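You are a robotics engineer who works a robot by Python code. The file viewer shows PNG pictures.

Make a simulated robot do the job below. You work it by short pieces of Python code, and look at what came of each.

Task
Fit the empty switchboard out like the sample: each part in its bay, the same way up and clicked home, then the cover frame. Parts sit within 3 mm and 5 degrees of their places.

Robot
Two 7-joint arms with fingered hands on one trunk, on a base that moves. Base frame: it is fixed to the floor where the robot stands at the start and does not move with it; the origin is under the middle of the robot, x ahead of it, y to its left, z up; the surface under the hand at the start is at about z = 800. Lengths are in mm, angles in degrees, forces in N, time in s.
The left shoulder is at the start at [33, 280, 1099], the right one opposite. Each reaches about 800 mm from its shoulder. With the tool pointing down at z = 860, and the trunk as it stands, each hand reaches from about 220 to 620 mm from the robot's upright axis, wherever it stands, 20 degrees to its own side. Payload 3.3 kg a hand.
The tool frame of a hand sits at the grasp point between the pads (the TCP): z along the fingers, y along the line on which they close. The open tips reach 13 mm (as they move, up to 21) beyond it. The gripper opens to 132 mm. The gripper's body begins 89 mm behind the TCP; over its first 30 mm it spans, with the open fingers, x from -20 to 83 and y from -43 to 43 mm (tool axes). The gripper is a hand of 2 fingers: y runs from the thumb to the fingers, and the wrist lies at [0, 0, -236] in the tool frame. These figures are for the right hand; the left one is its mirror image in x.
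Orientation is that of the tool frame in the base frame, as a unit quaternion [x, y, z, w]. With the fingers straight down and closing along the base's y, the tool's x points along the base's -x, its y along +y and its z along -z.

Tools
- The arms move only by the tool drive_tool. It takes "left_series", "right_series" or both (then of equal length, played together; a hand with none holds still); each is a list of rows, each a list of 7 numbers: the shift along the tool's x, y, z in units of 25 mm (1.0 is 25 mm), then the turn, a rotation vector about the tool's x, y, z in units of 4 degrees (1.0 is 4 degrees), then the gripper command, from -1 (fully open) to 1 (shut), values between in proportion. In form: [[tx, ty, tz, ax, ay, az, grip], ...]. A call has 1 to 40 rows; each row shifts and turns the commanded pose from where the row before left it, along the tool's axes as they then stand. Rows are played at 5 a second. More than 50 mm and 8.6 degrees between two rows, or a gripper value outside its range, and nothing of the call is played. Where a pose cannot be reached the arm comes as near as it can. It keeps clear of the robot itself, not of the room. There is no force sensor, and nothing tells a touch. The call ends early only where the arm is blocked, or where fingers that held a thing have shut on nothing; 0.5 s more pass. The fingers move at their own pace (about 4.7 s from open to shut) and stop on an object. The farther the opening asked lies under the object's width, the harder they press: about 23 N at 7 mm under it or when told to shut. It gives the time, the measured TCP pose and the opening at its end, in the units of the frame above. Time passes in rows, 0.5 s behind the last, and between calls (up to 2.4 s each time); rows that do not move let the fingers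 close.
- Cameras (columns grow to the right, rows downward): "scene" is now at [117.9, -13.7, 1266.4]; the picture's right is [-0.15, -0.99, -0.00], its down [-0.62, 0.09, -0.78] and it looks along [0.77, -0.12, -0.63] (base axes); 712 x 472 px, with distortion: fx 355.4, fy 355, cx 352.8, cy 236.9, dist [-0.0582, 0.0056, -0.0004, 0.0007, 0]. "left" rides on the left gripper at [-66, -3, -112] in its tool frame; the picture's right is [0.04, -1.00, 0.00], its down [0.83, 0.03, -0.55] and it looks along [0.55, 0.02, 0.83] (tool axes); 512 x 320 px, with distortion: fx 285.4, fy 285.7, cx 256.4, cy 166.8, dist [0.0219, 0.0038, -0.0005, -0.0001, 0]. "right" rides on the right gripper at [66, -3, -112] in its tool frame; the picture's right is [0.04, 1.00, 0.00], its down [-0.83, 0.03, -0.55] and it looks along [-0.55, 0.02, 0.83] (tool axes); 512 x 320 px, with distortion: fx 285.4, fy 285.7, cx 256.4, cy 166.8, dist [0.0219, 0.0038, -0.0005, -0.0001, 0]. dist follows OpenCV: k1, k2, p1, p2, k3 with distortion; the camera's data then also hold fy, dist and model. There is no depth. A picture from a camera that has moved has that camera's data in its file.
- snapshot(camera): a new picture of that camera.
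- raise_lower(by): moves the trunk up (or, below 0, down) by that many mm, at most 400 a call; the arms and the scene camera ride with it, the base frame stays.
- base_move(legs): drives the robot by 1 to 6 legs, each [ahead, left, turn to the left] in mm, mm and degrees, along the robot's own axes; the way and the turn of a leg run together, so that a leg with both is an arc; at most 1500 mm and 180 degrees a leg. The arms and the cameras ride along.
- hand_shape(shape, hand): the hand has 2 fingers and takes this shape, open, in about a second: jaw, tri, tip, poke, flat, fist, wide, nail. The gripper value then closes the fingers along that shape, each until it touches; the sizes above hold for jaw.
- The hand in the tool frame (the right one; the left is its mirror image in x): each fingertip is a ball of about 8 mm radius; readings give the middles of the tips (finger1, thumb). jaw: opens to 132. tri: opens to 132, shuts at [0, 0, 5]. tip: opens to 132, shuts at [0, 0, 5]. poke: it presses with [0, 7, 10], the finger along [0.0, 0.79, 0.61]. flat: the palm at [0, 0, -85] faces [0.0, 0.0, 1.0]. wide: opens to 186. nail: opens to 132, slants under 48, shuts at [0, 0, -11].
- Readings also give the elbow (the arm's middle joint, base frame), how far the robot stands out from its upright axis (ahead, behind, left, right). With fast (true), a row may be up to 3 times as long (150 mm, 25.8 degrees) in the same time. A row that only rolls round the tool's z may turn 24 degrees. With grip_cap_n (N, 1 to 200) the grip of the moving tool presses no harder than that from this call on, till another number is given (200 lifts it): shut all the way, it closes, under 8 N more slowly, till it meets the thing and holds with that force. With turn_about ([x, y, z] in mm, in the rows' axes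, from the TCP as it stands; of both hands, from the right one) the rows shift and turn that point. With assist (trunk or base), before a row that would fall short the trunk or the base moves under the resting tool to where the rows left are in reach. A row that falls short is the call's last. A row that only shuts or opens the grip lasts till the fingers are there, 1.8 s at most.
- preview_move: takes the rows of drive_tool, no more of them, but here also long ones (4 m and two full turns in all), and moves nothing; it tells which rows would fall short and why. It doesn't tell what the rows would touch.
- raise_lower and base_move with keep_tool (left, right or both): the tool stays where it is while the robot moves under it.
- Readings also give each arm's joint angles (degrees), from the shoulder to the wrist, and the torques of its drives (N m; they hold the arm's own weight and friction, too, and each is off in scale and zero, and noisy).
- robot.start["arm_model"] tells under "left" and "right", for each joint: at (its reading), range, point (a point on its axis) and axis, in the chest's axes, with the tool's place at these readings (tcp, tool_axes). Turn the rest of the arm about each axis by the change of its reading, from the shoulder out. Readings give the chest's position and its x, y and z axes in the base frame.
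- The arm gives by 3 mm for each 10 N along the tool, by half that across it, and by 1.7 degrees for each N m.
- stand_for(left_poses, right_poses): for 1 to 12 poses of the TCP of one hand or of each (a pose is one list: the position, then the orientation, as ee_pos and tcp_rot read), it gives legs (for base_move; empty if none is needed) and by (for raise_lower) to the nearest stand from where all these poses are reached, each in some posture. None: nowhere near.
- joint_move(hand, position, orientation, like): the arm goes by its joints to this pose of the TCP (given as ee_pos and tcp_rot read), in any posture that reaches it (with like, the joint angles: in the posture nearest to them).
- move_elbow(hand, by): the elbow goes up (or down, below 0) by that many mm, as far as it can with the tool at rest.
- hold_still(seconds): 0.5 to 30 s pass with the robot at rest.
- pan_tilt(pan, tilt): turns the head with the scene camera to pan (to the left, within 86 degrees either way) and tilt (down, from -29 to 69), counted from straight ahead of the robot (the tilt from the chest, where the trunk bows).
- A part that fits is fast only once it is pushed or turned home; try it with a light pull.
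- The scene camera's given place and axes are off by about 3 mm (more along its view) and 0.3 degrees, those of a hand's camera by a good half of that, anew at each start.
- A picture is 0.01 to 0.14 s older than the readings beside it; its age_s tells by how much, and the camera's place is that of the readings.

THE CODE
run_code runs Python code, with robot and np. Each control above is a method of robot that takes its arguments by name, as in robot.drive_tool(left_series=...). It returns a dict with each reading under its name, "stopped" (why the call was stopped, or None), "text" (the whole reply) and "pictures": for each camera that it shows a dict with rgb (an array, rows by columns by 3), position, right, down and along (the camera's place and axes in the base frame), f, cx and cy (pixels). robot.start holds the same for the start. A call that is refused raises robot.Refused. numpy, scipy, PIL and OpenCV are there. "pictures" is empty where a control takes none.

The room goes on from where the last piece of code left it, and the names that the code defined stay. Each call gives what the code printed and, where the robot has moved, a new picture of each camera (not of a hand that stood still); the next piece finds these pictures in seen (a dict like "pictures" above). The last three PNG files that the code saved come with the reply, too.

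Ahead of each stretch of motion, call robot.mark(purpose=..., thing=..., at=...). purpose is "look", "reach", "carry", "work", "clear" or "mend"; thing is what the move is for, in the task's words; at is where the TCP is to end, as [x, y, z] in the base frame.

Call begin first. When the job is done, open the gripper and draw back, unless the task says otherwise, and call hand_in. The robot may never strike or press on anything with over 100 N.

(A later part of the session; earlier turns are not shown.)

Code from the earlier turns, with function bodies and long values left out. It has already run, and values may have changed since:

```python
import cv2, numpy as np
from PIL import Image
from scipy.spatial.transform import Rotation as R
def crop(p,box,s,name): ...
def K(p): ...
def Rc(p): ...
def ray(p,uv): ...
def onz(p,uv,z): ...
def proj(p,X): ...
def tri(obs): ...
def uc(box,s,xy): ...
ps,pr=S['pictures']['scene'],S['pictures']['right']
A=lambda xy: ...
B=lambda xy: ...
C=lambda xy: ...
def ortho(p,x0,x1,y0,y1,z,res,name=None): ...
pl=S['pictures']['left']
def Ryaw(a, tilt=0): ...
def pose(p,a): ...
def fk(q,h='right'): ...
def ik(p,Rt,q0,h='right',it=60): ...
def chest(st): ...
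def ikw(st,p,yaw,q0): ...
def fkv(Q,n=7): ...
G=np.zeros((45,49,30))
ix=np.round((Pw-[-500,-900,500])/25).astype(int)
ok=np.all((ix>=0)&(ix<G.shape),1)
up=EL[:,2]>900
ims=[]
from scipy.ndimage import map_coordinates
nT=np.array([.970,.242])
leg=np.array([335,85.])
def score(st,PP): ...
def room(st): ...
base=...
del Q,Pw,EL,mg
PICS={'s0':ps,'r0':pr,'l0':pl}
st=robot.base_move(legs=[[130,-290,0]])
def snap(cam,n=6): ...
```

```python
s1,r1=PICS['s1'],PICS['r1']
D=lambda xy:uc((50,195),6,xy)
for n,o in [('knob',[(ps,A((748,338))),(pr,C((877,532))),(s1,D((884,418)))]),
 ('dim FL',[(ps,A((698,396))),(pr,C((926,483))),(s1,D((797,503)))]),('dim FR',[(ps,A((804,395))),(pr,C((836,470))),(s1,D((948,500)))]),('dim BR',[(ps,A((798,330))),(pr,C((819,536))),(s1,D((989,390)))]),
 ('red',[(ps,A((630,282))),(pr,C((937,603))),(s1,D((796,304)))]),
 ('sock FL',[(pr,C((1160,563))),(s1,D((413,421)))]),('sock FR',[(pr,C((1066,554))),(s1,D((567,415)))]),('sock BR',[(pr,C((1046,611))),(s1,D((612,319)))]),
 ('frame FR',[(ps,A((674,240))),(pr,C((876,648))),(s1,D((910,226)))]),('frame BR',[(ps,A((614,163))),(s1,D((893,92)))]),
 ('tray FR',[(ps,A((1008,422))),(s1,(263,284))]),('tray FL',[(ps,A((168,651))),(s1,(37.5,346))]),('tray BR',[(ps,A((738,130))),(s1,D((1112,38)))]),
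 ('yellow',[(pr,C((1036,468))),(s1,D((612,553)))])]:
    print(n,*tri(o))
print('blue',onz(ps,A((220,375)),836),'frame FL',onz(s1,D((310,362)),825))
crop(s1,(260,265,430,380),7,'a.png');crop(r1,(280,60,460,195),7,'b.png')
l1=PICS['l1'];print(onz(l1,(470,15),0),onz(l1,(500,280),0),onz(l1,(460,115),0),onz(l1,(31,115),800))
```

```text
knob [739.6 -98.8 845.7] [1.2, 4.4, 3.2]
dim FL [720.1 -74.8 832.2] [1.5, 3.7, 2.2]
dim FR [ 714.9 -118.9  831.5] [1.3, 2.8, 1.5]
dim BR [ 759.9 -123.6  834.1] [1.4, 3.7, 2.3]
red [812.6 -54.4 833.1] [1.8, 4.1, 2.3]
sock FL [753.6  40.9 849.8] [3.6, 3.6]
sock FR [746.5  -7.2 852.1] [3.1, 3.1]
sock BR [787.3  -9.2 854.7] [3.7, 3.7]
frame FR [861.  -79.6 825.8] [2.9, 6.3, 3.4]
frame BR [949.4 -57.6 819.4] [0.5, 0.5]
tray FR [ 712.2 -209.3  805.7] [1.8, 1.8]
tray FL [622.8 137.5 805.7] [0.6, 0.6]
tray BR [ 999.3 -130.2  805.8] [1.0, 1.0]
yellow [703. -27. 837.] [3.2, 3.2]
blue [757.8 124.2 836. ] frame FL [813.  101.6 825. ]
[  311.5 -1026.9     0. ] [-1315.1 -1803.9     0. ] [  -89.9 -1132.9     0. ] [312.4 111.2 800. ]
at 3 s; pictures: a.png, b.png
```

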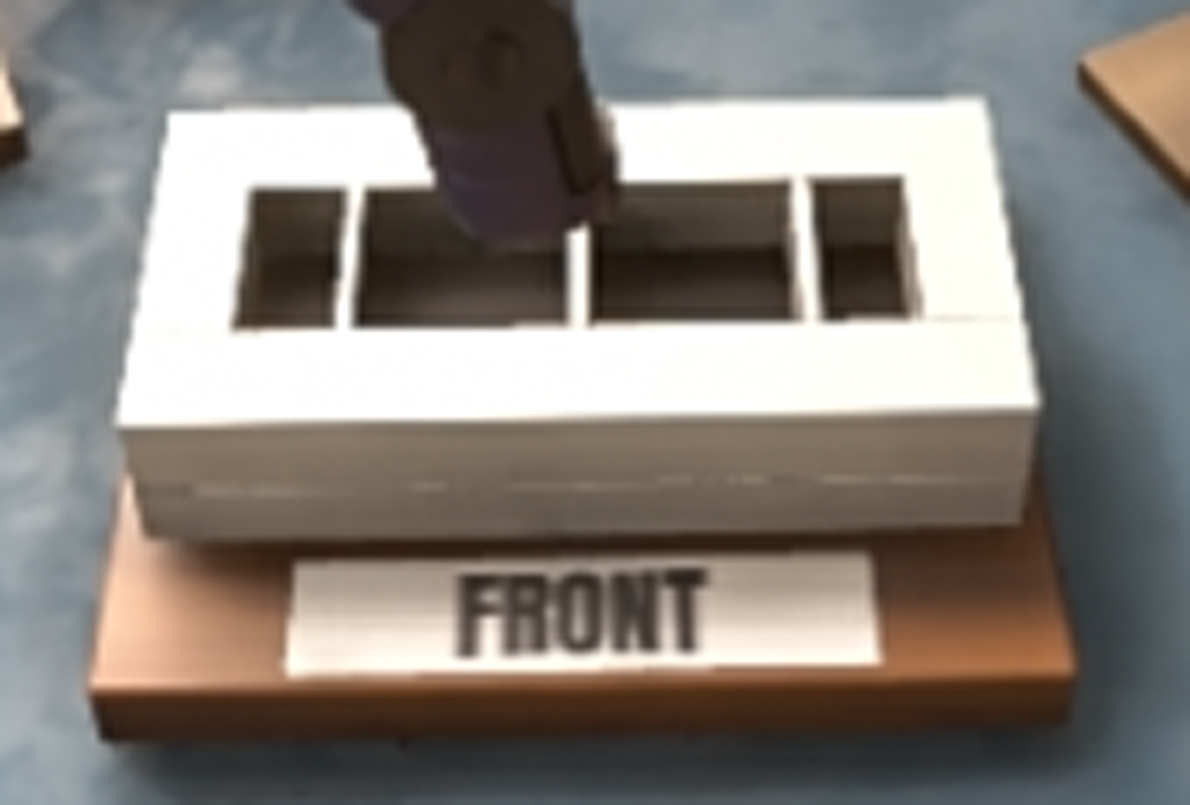

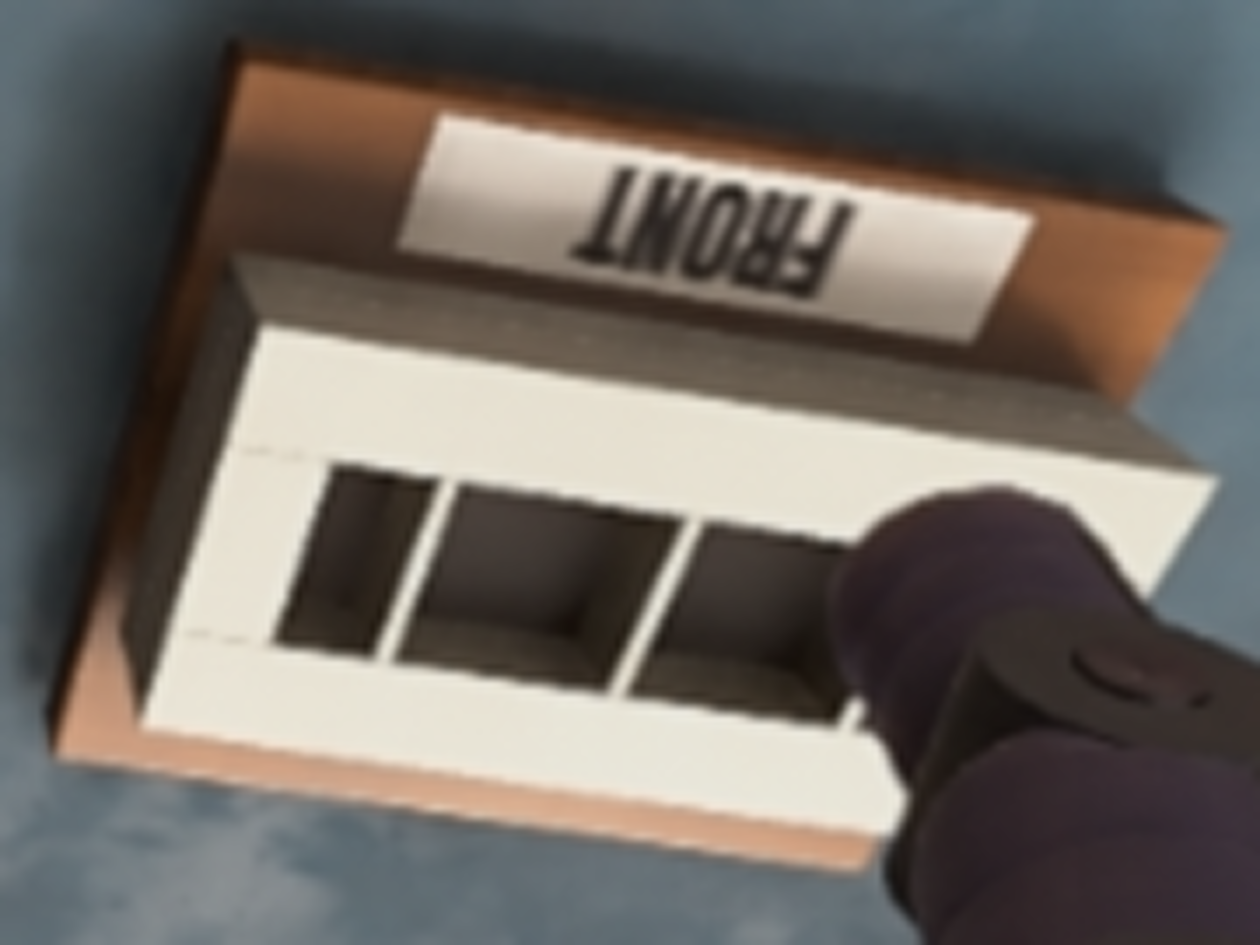

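```python
E=lambda xy:uc((430,190),8,xy)
def F(xy):
    u,v=uc((240,65),7,xy);return (511-u,319-v)
for n,a,b in [('board TL',E((8,262)),F((66,232))),('board TL front',E((66,258)),F((88,256))),('frame TL',E((298,420)),F((228,497))),('frame BL',E((424,872)),F((315,965))),('frame TR',E((984,150)),F((1205,252))),('red TL',E((418,497)),F((378,590))),('red BL',E((480,728)),F((405,832))),('blue BR',E((1008,480)),F((1153,630))),('blue TR',E((958,272)),F((1153,395)))]:
    print(n,*tri([(s1,a),(r1,b)]))
G1=lambda xy:uc((260,265),7,xy);G2=lambda xy:uc((280,60),7,xy)
for n,o in [('FL',[(ps,B((160,528))),(pr,C((578,273))),(s1,G1((119,426))),(r1,G2((1217,478)))]),('FR',[(ps,B((660,519))),(pr,C((86,211))),(s1,G1((1039,407))),(r1,G2((261,324)))]),('BR',[(ps,B((568,381))),(pr,C((105,379))),(s1,G1((983,99))),(r1,G2((140,724)))]),('BL',[(ps,B((110,386))),(pr,C((552,431))),(s1,G1((168,112)))])]:
    print(n,*tri(o),onz(*o[2],850))
PP=np.array([(740,-99,832),(813,-54,832),(813,-54,920),(792,22,832),(758,124,832),(758,124,900),(880,22,825),(880,22,890),(625,-285,860),(625,-285,920),(610,-405,860),(610,-405,920)])
for st in [(160,-245,90,220),(160,-245,90,250),(160,-245,90,280),(180,-270,90,250),(150,-230,90,220),(160,-250,96,230),(170,-270,100,230),(160,-205,80,220)]:
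    print(st,score(st,PP).round(0),np.round(room(np.array(st))))
```

```text
board TL [ 680.1 -491.6  934.6] [1.5, 1.5]
board TL front [ 663.9 -496.4  946.2] [1.0, 1.0]
frame TL [ 612.  -521.8  945. ] [1.0, 1.0]
frame BL [ 561.1 -540.4  876.5] [0.3, 0.3]
frame TR [ 668.2 -692.5  949.1] [1.5, 1.5]
red TL [ 608.4 -548.2  925.6] [0.3, 0.3]
red BL [ 579.4 -555.4  893.1] [0.0, 0.0]
blue BR [ 629.6 -697.8  890.8] [0.8, 0.8]
blue TR [ 658.3 -691.1  924.2] [0.2, 0.2]
FL [ 572.3 -242.   861.5] [1.3, 1.7, 2.0, 1.4] [ 579.5 -241.8  850. ]
FR [ 549.5 -426.1  860.6] [1.7, 2.3, 1.1, 0.8] [ 556.  -429.6  850. ]
BR [ 636.2 -437.7  860.8] [1.9, 3.5, 1.6, 0.4] [ 644.3 -440.5  850. ]
BL [ 663.  -253.4  858.4] [1.2, 3.3, 2.1] [ 668.6 -252.1  850. ]
(160, -245, 90, 220) [49. 45. 43. 36. 32. 25. 23. 28. 20. 10. 30. 18.] [81. 50.]
(160, -245, 90, 250) [53. 48. 44. 41. 31. 28.  9. 29. 26. 15. 35. 25.] [81. 50.]
(160, -245, 90, 280) [57. 51. 44. 41. 27. 31.  2. 25. 31. 20. 37. 30.] [81. 50.]
(180, -270, 90, 250) [50. 45. 39. 38. 31. 28. 25. 30. 21. 10. 31. 20.] [68. 75.]
(150, -230, 90, 220) [51. 47. 45. 37. 33. 25. 26. 27. 23. 13. 31. 19.] [87. 35.]
(160, -250, 96, 230) [49. 58. 44. 43. 34. 26. 26. 32. 25. 14. 31. 21.] [98. 35.]
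(170, -270, 100, 230) [47. 58. 42. 47. 36. 27. 32. 38. 24. 14. 30. 21.] [104.  41.]
(160, -205, 80, 220) [42. 36. 31. 33. 33. 24. 14. 24. 19. 10. 30. 21.] [50. 36.]
at 3 s; pictures: none, as the robot has not moved
```

```python
robot.mark(purpose='reach',thing='red indicator part',at=[367,108,1097])
st=robot.base_move(legs=[[54,22,90]]);print(st['stopped'],st['robot x, y, heading'])
if not st['stopped']:
    st=robot.raise_lower(by=230,keep_tool='right')
print(st['text'])
```

```text
None [153.3, -239.0, 88.5]
time: 10.6
left_ee_pos: [113.2, 41.7, 1332.1]
left_tcp_rot: [-0.698, 0.716, 0.0, -0.002]
left_grip_width: 132.0
left_shape: jaw
left_fingertips: [[0.3, 74.6, 5.0], [0.1, -74.9, 4.9]]
left_joint angles: [159.7, -2.8, -111.6, 88.6, -64.4, 69.8, -85.7]
left_joint torques: [7.36, 5.35, 1.98, -4.08, 0.11, 0.0, 0.05]
left_elbow: [-80.5, -97.9, 1594.8]
right_ee_pos: [381.0, 102.9, 1095.0]
right_tcp_rot: [-0.698, 0.716, 0.001, -0.002]
right_grip_width: 132.1
right_shape: jaw
right_fingertips: [[0.0, 75.0, 5.1], [0.1, -73.9, 4.8]]
right_joint angles: [125.8, 26.4, -122.2, 117.7, -62.3, 21.1, 87.5]
right_joint torques: [8.2, -0.58, 3.51, -1.77, 0.08, -0.07, 0.02]
right_elbow: [549.5, 0.4, 1472.0]
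trunk travel left (down, up): [-611.0, 150.0]
robot x, y, heading: [153.4, -239.1, 88.5]
stands out: [385.0, 287.0, 337.0, 459.0]
chest position: [155.6, -234.0, 1329.5]
chest axes: [[0.0248, 0.9997, -0.0072], [-0.9997, 0.0248, 0.0009], [0.0011, 0.0071, 1.0]]
head pan, tilt: [-8.5, 38.5]
at 11 s; pictures: scene, right, left
```

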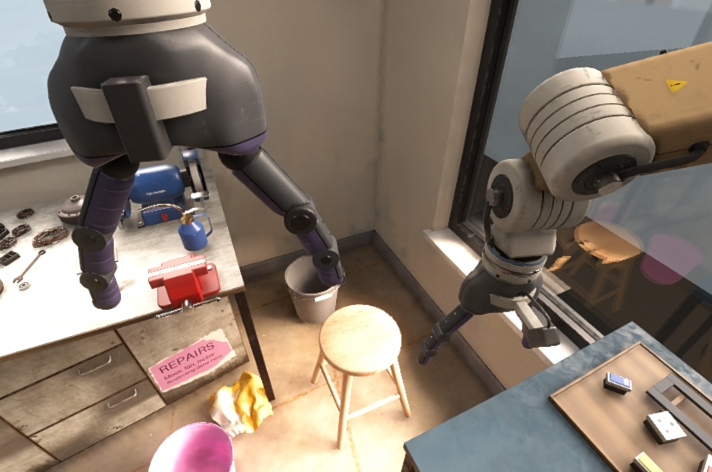

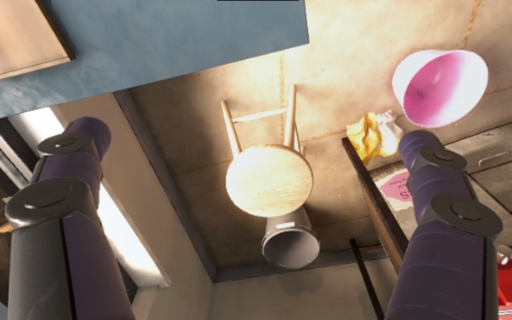

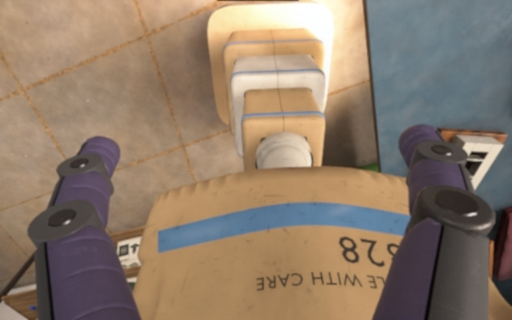

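```python
PICS['s2']=snap('scene')
robot.mark(purpose='look',thing='parts on the tray',at=st['right_ee_pos'])
st=robot.pan_tilt(pan=-62,tilt=50)
PICS['s3']=s3=snap('scene');print(s3['position'])
_=ortho(s3,640,960,-180,200,835,.33,'a.png')
```

```text
[ 225.3 -189.2 1480.8]
at 12 s; pictures: scene, a.png
```

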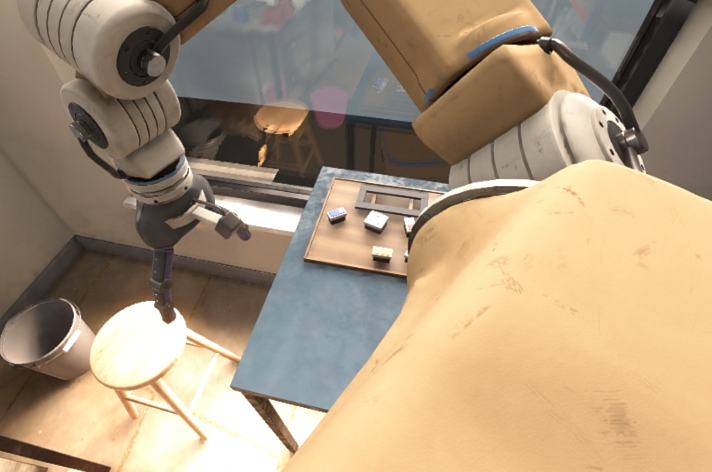

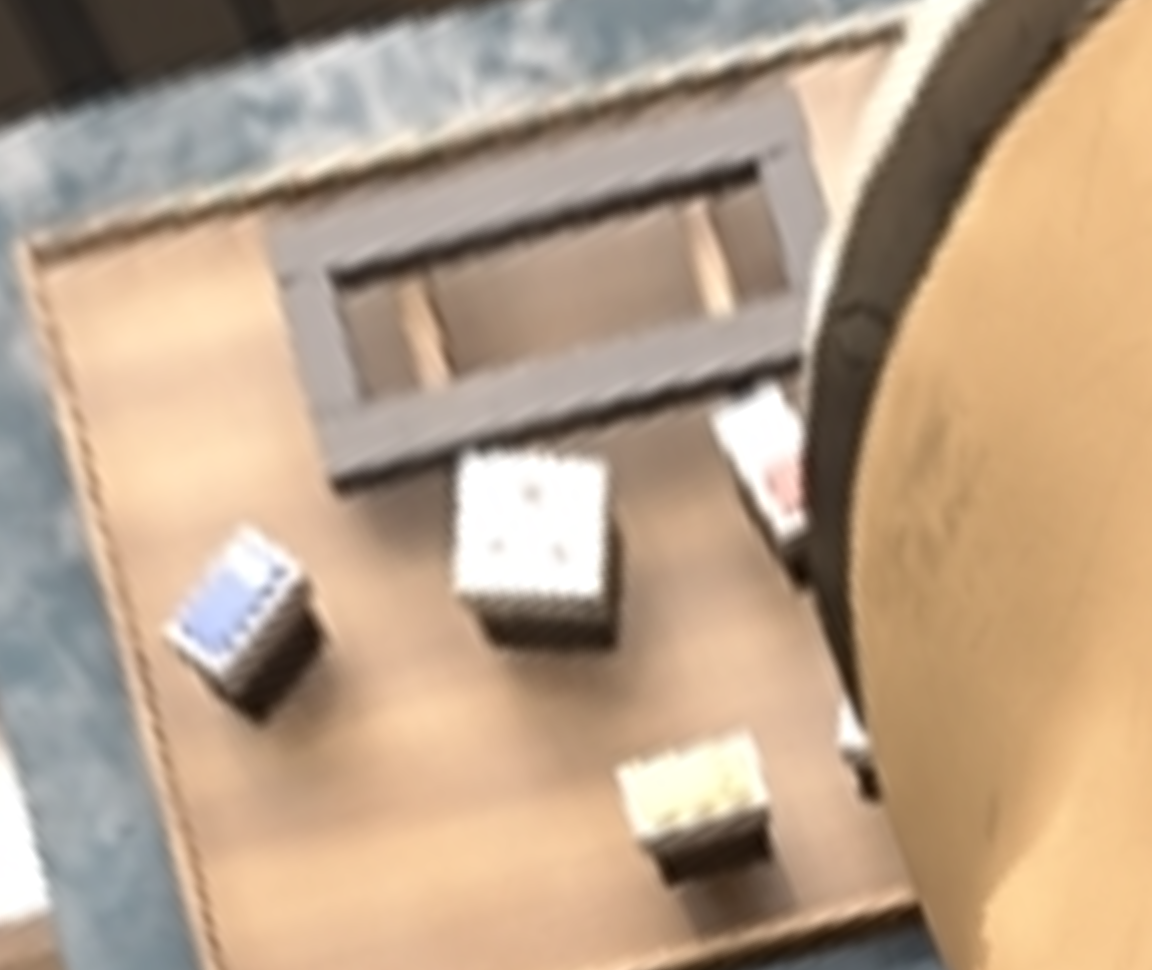

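```python
from scipy.interpolate import BSpline
def cur(): return np.array(st['right_ee_pos'],float),R.from_quat(st['right_tcp_rot'])
def yawof(Rr):
    y=Rr.apply([0,1,0]);return np.degrees(np.arctan2(y[1],y[0]))-90
def gcmd(w): return float(np.clip(1-w/66,-1,1))
GW=[132.]
def plan(pts,yaw,w=None,dyaw=None,v=40,wmax=8.2,start=None,rot=(0,1),gr=(0,1),Rend=None,nmin=2):
    """B-spline from the present pose over control points pts; yaw turns by dyaw (or the short way)."""
    p0,R0=start or cur();cp=np.array([p0]+[np.array(p,float) for p in pts]);k=min(2,len(cp)-1)
    kn=np.r_[[0]*k,np.linspace(0,1,len(cp)-k+1),[1]*k];X=BSpline(kn,cp,k)(np.linspace(0,1,600))
    s=np.r_[0,np.cumsum(np.linalg.norm(np.diff(X,axis=0),axis=1))];L=max(s[-1],1e-6);s=s/L
    y0=yawof(R0);dy=(yaw-y0+180)%360-180
    if dyaw is not None: dy+=360*round((dyaw-dy)/360)
    e0=(Ryaw(y0).inv()*R0).as_rotvec();e1=np.zeros(3) if Rend is None else (Ryaw(yaw).inv()*Rend).as_rotvec()
    def ease(t,a=.25):
        t=np.clip(t,0,1);return np.where(t<a,t*t/(2*a),np.where(t>1-a,1-a-(1-t)**2/(2*a),t-a/2))/(1-a)
    for n in range(nmin,80):
        t=np.arange(n+1)/n;u=ease(t);ur=ease((t-rot[0])/(rot[1]-rot[0]),.15)
        if np.diff(u).max()*L<=v and np.diff(ur).max()*abs(dy)<=wmax: break
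    Pp=np.stack([np.interp(u,s,X[:,i]) for i in range(3)],1)
    Rs=[Ryaw(y0+dy*a)*R.from_rotvec(e0*(1-a)+e1*a) for a in ur]
    w=GW[0] if w is None else w;ug=np.clip((t-gr[0])/max(gr[1]-gr[0],1e-6),0,1);rows=[]
    for i in range(n):
        rows.append([*map(float,Rs[i].inv().apply(Pp[i+1]-Pp[i])/25),*map(float,np.degrees((Rs[i].inv()*Rs[i+1]).as_rotvec())/4),gcmd(GW[0]+(w-GW[0])*ug[i+1])])
    return rows
LOG=[]
def show():
    p,Rr=cur();print('t',st['time'],'stop',st['stopped'],'p',p,'yaw %.2f'%yawof(Rr),'tilt',np.degrees((Ryaw(yawof(Rr)).inv()*Rr).as_rotvec())[:2].round(2).tolist(),'w',st['right_grip_width'],st['right_fingertips'],'\n  q',st['right_joint angles'],'tau',st['right_joint torques'],'chest',st['chest position'])
def drive(rows,**kw):
    global st
    st=robot.drive_tool(right_series=rows,**kw);GW[0]=(1-rows[-1][6])*66;LOG.append({k:v for k,v in st.items() if k!='pictures'});show()
def rsnap(name,n=6):
    p=snap('right',n);p['tcp'],p['R']=cur();p['tips']=np.array(st['right_fingertips']);PICS[name]=p;return p
ra=plan([(560,110,1060),(725,10,985)],-15,w=110)
rb=plan([(800,-45,940),(813,-54,885)],-60,start=(np.array([725,10,985.]),Ryaw(-15)))
rc=plan([(813,-54,833)],-60,start=(np.array([813,-54,885.]),Ryaw(-60)))
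print(len(ra),len(rb));print(robot.preview_move(right_series=ra+rb+rc)['text'])
print(robot.snapshot(camera='right')['text'])
```

```text
15 7
every row is in reach
right fingertips at the last pose, as now bent (base frame): [[876.0, -16.0, 830.0], [748.0, -90.0, 830.0]]
taken
at 12 s; pictures: scene
```

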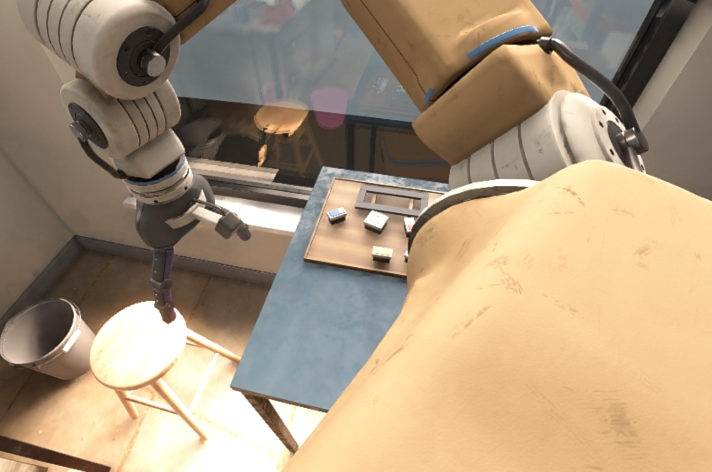

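```python
robot.mark(purpose='reach',thing='red indicator part',at=[813,-54,835])
drive(ra);p=rsnap('r2');crop(p,(0,0,512,320),2.5,'a.png')
print(p['R'].inv().apply(p['position']-p['tcp']),(p['R'].inv().as_matrix()@Rc(p)).round(4).tolist())
```

```text
t 16.4 stop None p [724.4  13.2 987.2] yaw -14.70 tilt [-0.01, -0.11] w 109.2 [[-0.8, 63.2, 5.6], [0.6, -62.8, 5.1]] 
  q [123.3, 86.3, -133.6, 98.2, -79.1, 0.2, 114.5] tau [3.54, -8.06, 4.43, 0.2, 0.06, -0.04, 0.01] chest [157.6, -236.5, 1328.5]
[  63.9   -5.7 -113.3] [[0.0414, -0.8332, -0.5514], [0.9991, 0.035, 0.0221], [0.0009, -0.5518, 0.834]]
at 16 s; pictures: scene, right, a.png
```

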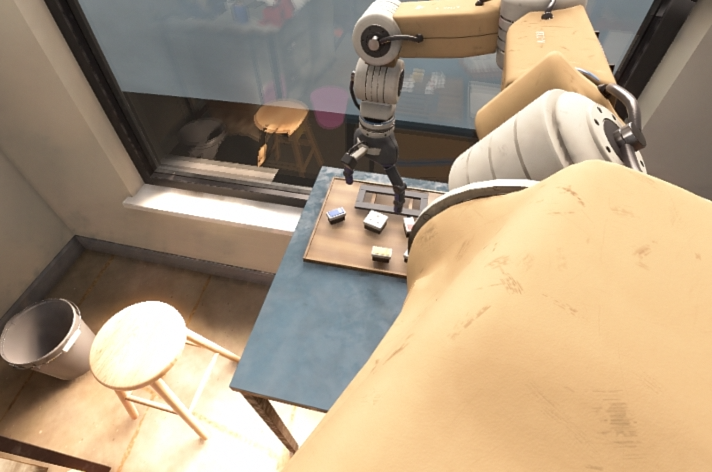

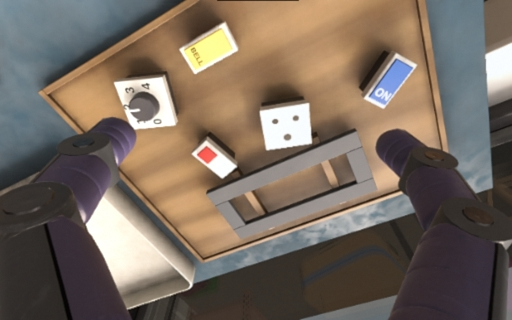

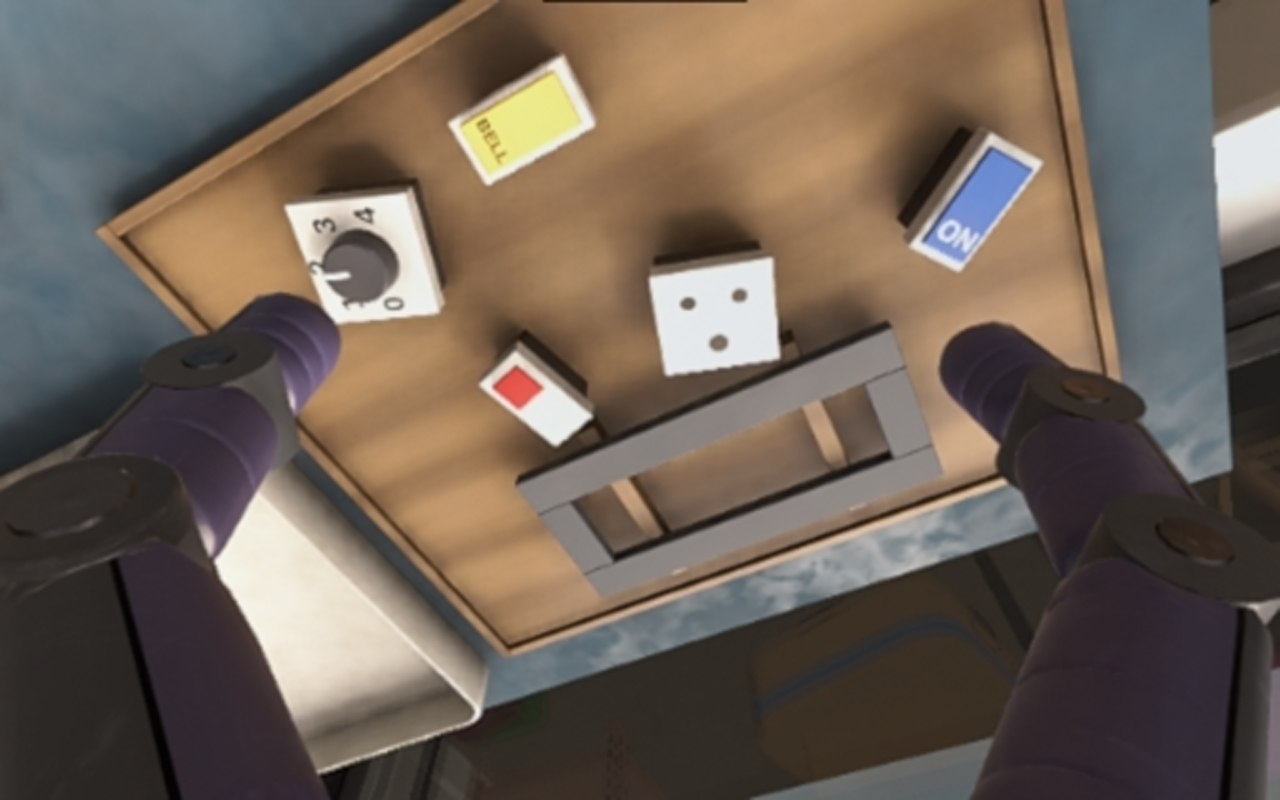

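```python
RTC=np.array([[0.041,-0.8325,-0.5525],[0.9992,0.035,0.0215],[0.0014,-0.553,0.8332]]);u_,s_,v_=np.linalg.svd(RTC);RTC=u_@v_;TTC=np.array([66,-3,-112.])
def tcp_from(p):
    Rt=Rc(p)@RTC.T;return p['position']-Rt@TTC,R.from_matrix(Rt)
p=PICS['r2'];t_,R_=tcp_from(p);print(t_,yawof(R_),tcp_from(seen['right'])[0])
H=lambda xy:uc((0,0),2.5,xy)
def O3(xy): return tuple(proj(s3,[960-.33*xy[1],200-.33*xy[0],835])[0])
for n,a,b in [('sock FR',(650,277),(603,600)),('sock FL',(773,256),(455,593)),('sock BL',(780,359),(460,450)),('sock BR',(666,376),(608,460)),('frame FL',(892,327),(332,475)),('frame BL',(942,473),(263,205)),('frame BR',(604,597),(793,83))]:
    print(n,*tri([(p,H(a)),(s3,O3(b))]))
for n,cs,z in [('sock',[(650,277),(773,256),(780,359),(666,376)],834),('red',[(480,385),(521,343),(594,413),(556,446)],834),('blue',[(989,133),(1042,163),(960,271),(909,245)],834),('reg',[(285,206),(411,186),(440,313),(322,324)],834),('frame',[(518,487),(892,327),(942,473),(604,597)],822)]:
    X=np.array([onz(p,H(c),z) for c in cs]);d=np.roll(X,-1,0)-X
    print(n,X.mean(0),X[:,:2].round(1).tolist(),np.linalg.norm(d,axis=1),np.degrees(np.arctan2(d[:,1],d[:,0])))
crop(p,(180,85,390,250),6,'a.png')
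```

```text
[725.6  10.1 988.4] -14.680951489001345 [725.6  10.1 988.4]
sock FR [772.4   3.5 823.8] [1.3, 1.3]
sock FL [775.2  53.8 822.5] [0.8, 0.8]
sock BL [821.6  51.3 824.8] [1.1, 1.1]
sock BR [817.8   1.1 826.4] [1.7, 1.7]
frame FL [826.9 102.6 808.2] [0.7, 0.7]
frame BL [911.  122.8 816. ] [1.1, 1.1]
frame BR [945.4 -59.9 827.2] [2.9, 2.9]
sock [793.1  26.4 834. ] [[769.2, 3.4], [771.0, 51.9], [817.1, 49.7], [814.9, 0.7]] [48.5 46.2 49.  45.8] [ 87.9  -2.8 -92.5 176.7]
red [814.  -56.2 834. ] [[802.2, -79.1], [786.4, -55.5], [826.8, -34.4], [840.6, -56.0]] [28.4 45.6 25.7 44.9] [ 123.8   27.6  -57.3 -149. ]
blue [767.7 126.7 834. ] [[742.5, 130.9], [757.3, 149.8], [793.0, 122.7], [777.9, 103.4]] [24.  44.9 24.5 44.8] [  52.1  -37.3 -128.   142.1]
reg [ 739.1 -103.7  834. ] [[713.2, -123.6], [716.0, -75.1], [766.3, -83.5], [760.8, -132.5]] [48.6 50.9 49.3 48.4] [ 86.7  -9.5 -96.4 169.4]
frame [887.   18.4 822. ] [[869.0, -85.2], [818.8, 99.5], [904.9, 121.5], [955.0, -62.3]] [191.4  88.9 190.5  89. ] [ 105.2   14.3  -74.7 -165.1]
at 16 s; pictures: a.png
```

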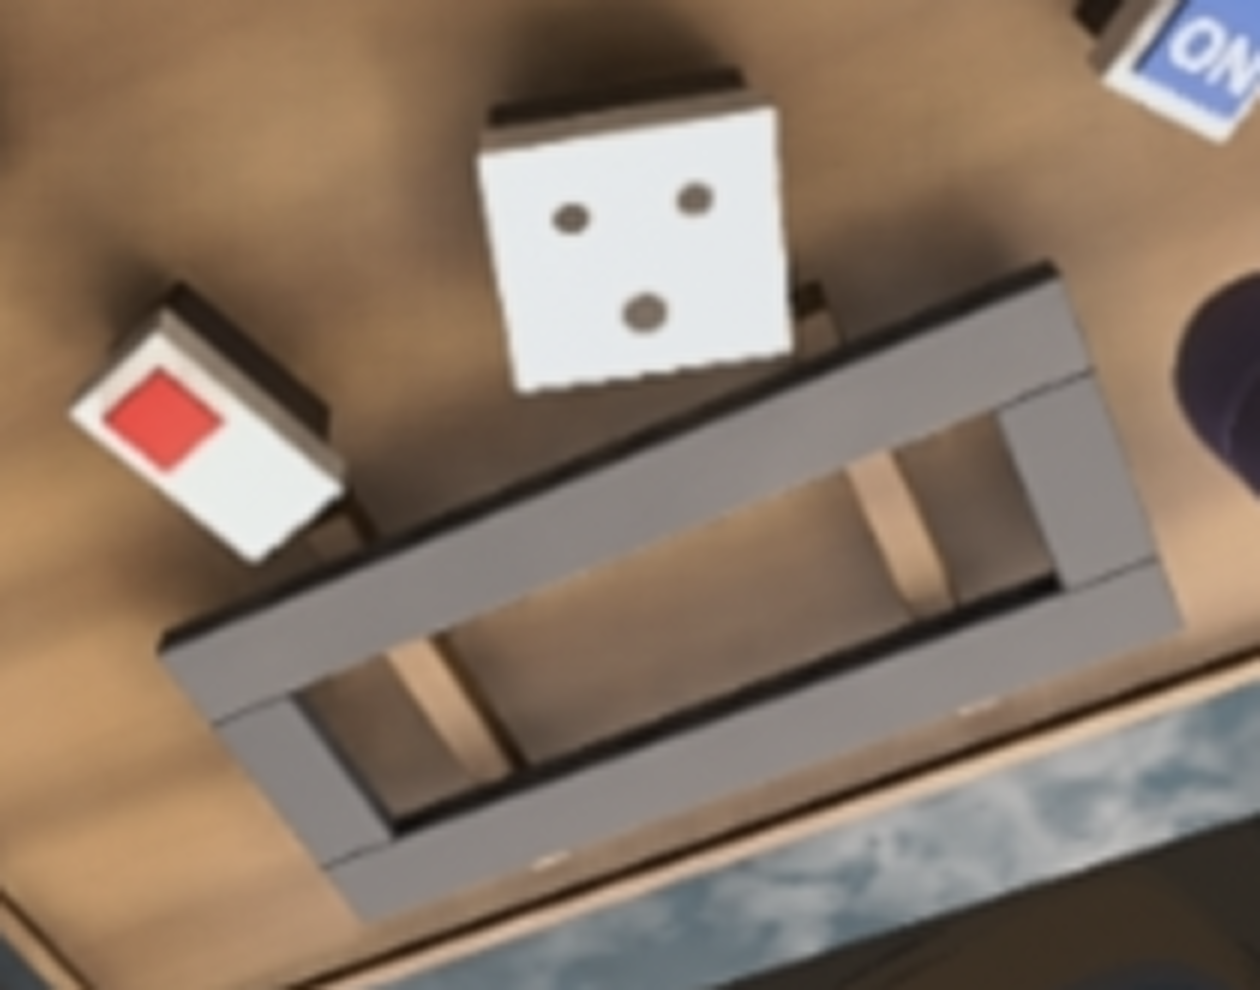

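```python
CUR=[tcp_from(PICS['r2'])]
def cur(): return CUR[0][0].copy(),CUR[0][1]
def drive(rows,**kw):
    global st
    st=robot.drive_tool(right_series=rows,**kw);GW[0]=(1-rows[-1][6])*66;LOG.append({k:v for k,v in st.items() if k!='pictures'})
    CUR[0]=tcp_from(robot.snapshot(camera='right')['pictures']['right']);print('read',st['right_ee_pos'],end=' ');show()
p['tcp'],p['R']=cur()
drive(plan([(800,-45,940),(814,-56,880)],-60.5,w=64))
p=rsnap('r3');print(tcp_from(p)[0]);crop(p,(0,0,512,320),2.5,'a.png')
```

```text
read [810.6, -56.8, 879.1] t 18.3 stop None p [811.1 -58.1 879.4] yaw -60.79 tilt [0.05, 0.11] w 63.0 [[0.3, 39.0, 4.4], [-0.4, -39.7, 4.7]] 
  q [100.2, 87.4, -141.6, 76.9, -49.1, 9.1, 142.1] tau [2.97, -2.62, 3.0, -1.02, 0.1, -0.06, -0.08] chest [158.8, -235.6, 1328.0]
[811.1 -58.1 879.4]
at 18 s; pictures: scene, right, a.png
```

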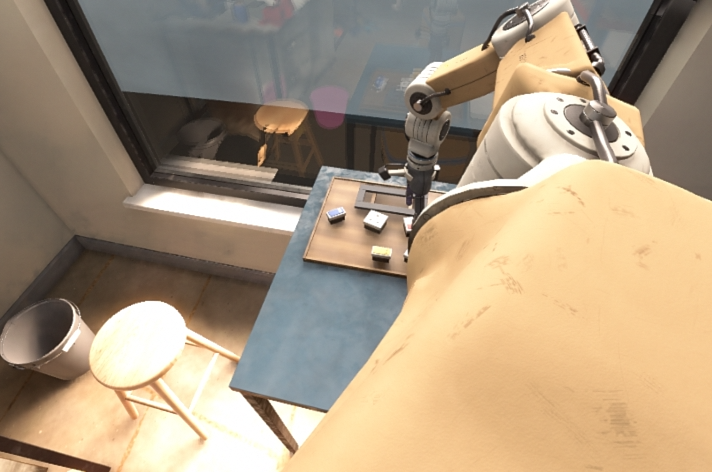

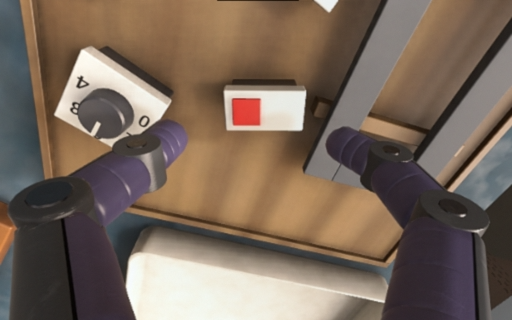

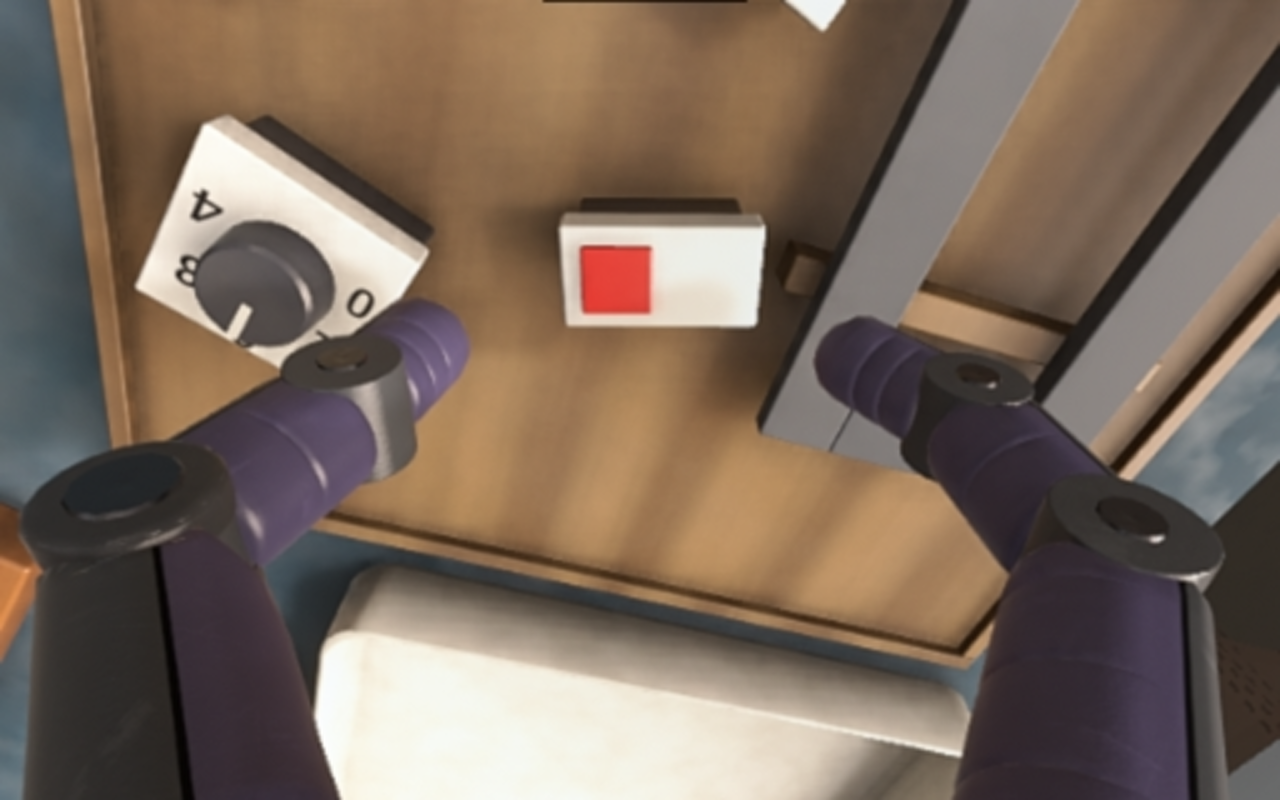

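```python
p2,p3=PICS['r2'],PICS['r3'];J=lambda xy:uc((180,85),6,xy)
for n,a,b in [('red c1',J((69,412)),H((567,325))),('red c2',J((160,331)),H((560,226))),('red c3',J((345,490)),H((766,226))),('red c4',J((254,562)),H((757,327))),('patch',J((162,420)),H((616,280))),
  ('reg1',H((285,206)),H((136,287))),('reg2',H((411,186)),H((205,123))),('reg3',H((440,313)),H((419,263))),('frame',J((160,653)),H((760,432))),('frame in',J((289,693)),H((853,409))),('sock',J((517,393)),H((823,31))),('knob',H((351,272)),H((255,290)))]:
    print(n,*tri([(p2,a),(p3,b)]))
def overlay(p,segs,box,s,name,circles=(),pts=(),gamma=1):
    x0,y0,x1,y1=box;im=p['rgb'] if gamma==1 else (255*(p.get('rgbf',p['rgb'])/255)**gamma).astype(np.uint8)
    c=cv2.resize(np.ascontiguousarray(im[y0:y1,x0:x1]),None,fx=s,fy=s,interpolation=cv2.INTER_CUBIC)
    f=lambda uv:np.round(((np.asarray(uv)-[x0,y0]+.5)*s-.5)*16).astype(np.int32)
    for sg in segs:
        a,b=sg[:2];col=sg[2] if len(sg)>2 else (0,255,0)
        cv2.polylines(c,[f(proj(p,np.linspace(a,b,8)))],False,col,1,cv2.LINE_AA,4)
    for X,r in circles:
        d=X-p['position'];d/=np.linalg.norm(d);e1=np.cross(d,[0,0,1]);e1/=np.linalg.norm(e1);e2=np.cross(d,e1);t=np.linspace(0,6.284,50)[:,None]
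        cv2.polylines(c,[f(proj(p,X+r*(np.cos(t)*e1+np.sin(t)*e2)))],False,(255,255,0),1,cv2.LINE_AA,4)
    for q in pts: cv2.circle(c,tuple(map(int,f(q))),24,(255,0,255),-1,cv2.LINE_AA,4)
    if name: Image.fromarray(c).save(name)
    return c
def tipsw(p): return [(p['tcp']+p['R'].apply(t),8) for t in p['tips']]
_=overlay(p3,[],(140,60,380,190),6,'a.png',tipsw(p3));_=overlay(p2,[],(80,90,440,200),4,'b.png',tipsw(p2))
crop(p3,(40,30,190,160),8,'c.png')
```

```text
red c1 [801.4 -78.8 833.4] [1.0, 1.0]
red c2 [788.1 -56.9 835.9] [0.9, 0.9]
red c3 [826.3 -33.  837.5] [1.2, 1.2]
red c4 [841.9 -55.7 831.7] [1.2, 1.2]
patch [805.1 -61.7 836.1] [1.2, 1.2]
reg1 [ 712.2 -120.8  837.1] [1.0, 1.0]
reg2 [716.1 -75.6 834.2] [0.5, 0.5]
reg3 [764.9 -81.4 836.6] [1.1, 1.1]
frame [867.1 -85.  821.4] [0.7, 0.7]
frame in [881.5 -62.1 825. ] [0.8, 0.8]
sock [811.6   2.2 840.7] [1.4, 1.4]
knob [ 737.8 -102.6  845.9] [2.2, 2.2]
at 18 s; pictures: a.png, b.png, c.png
```

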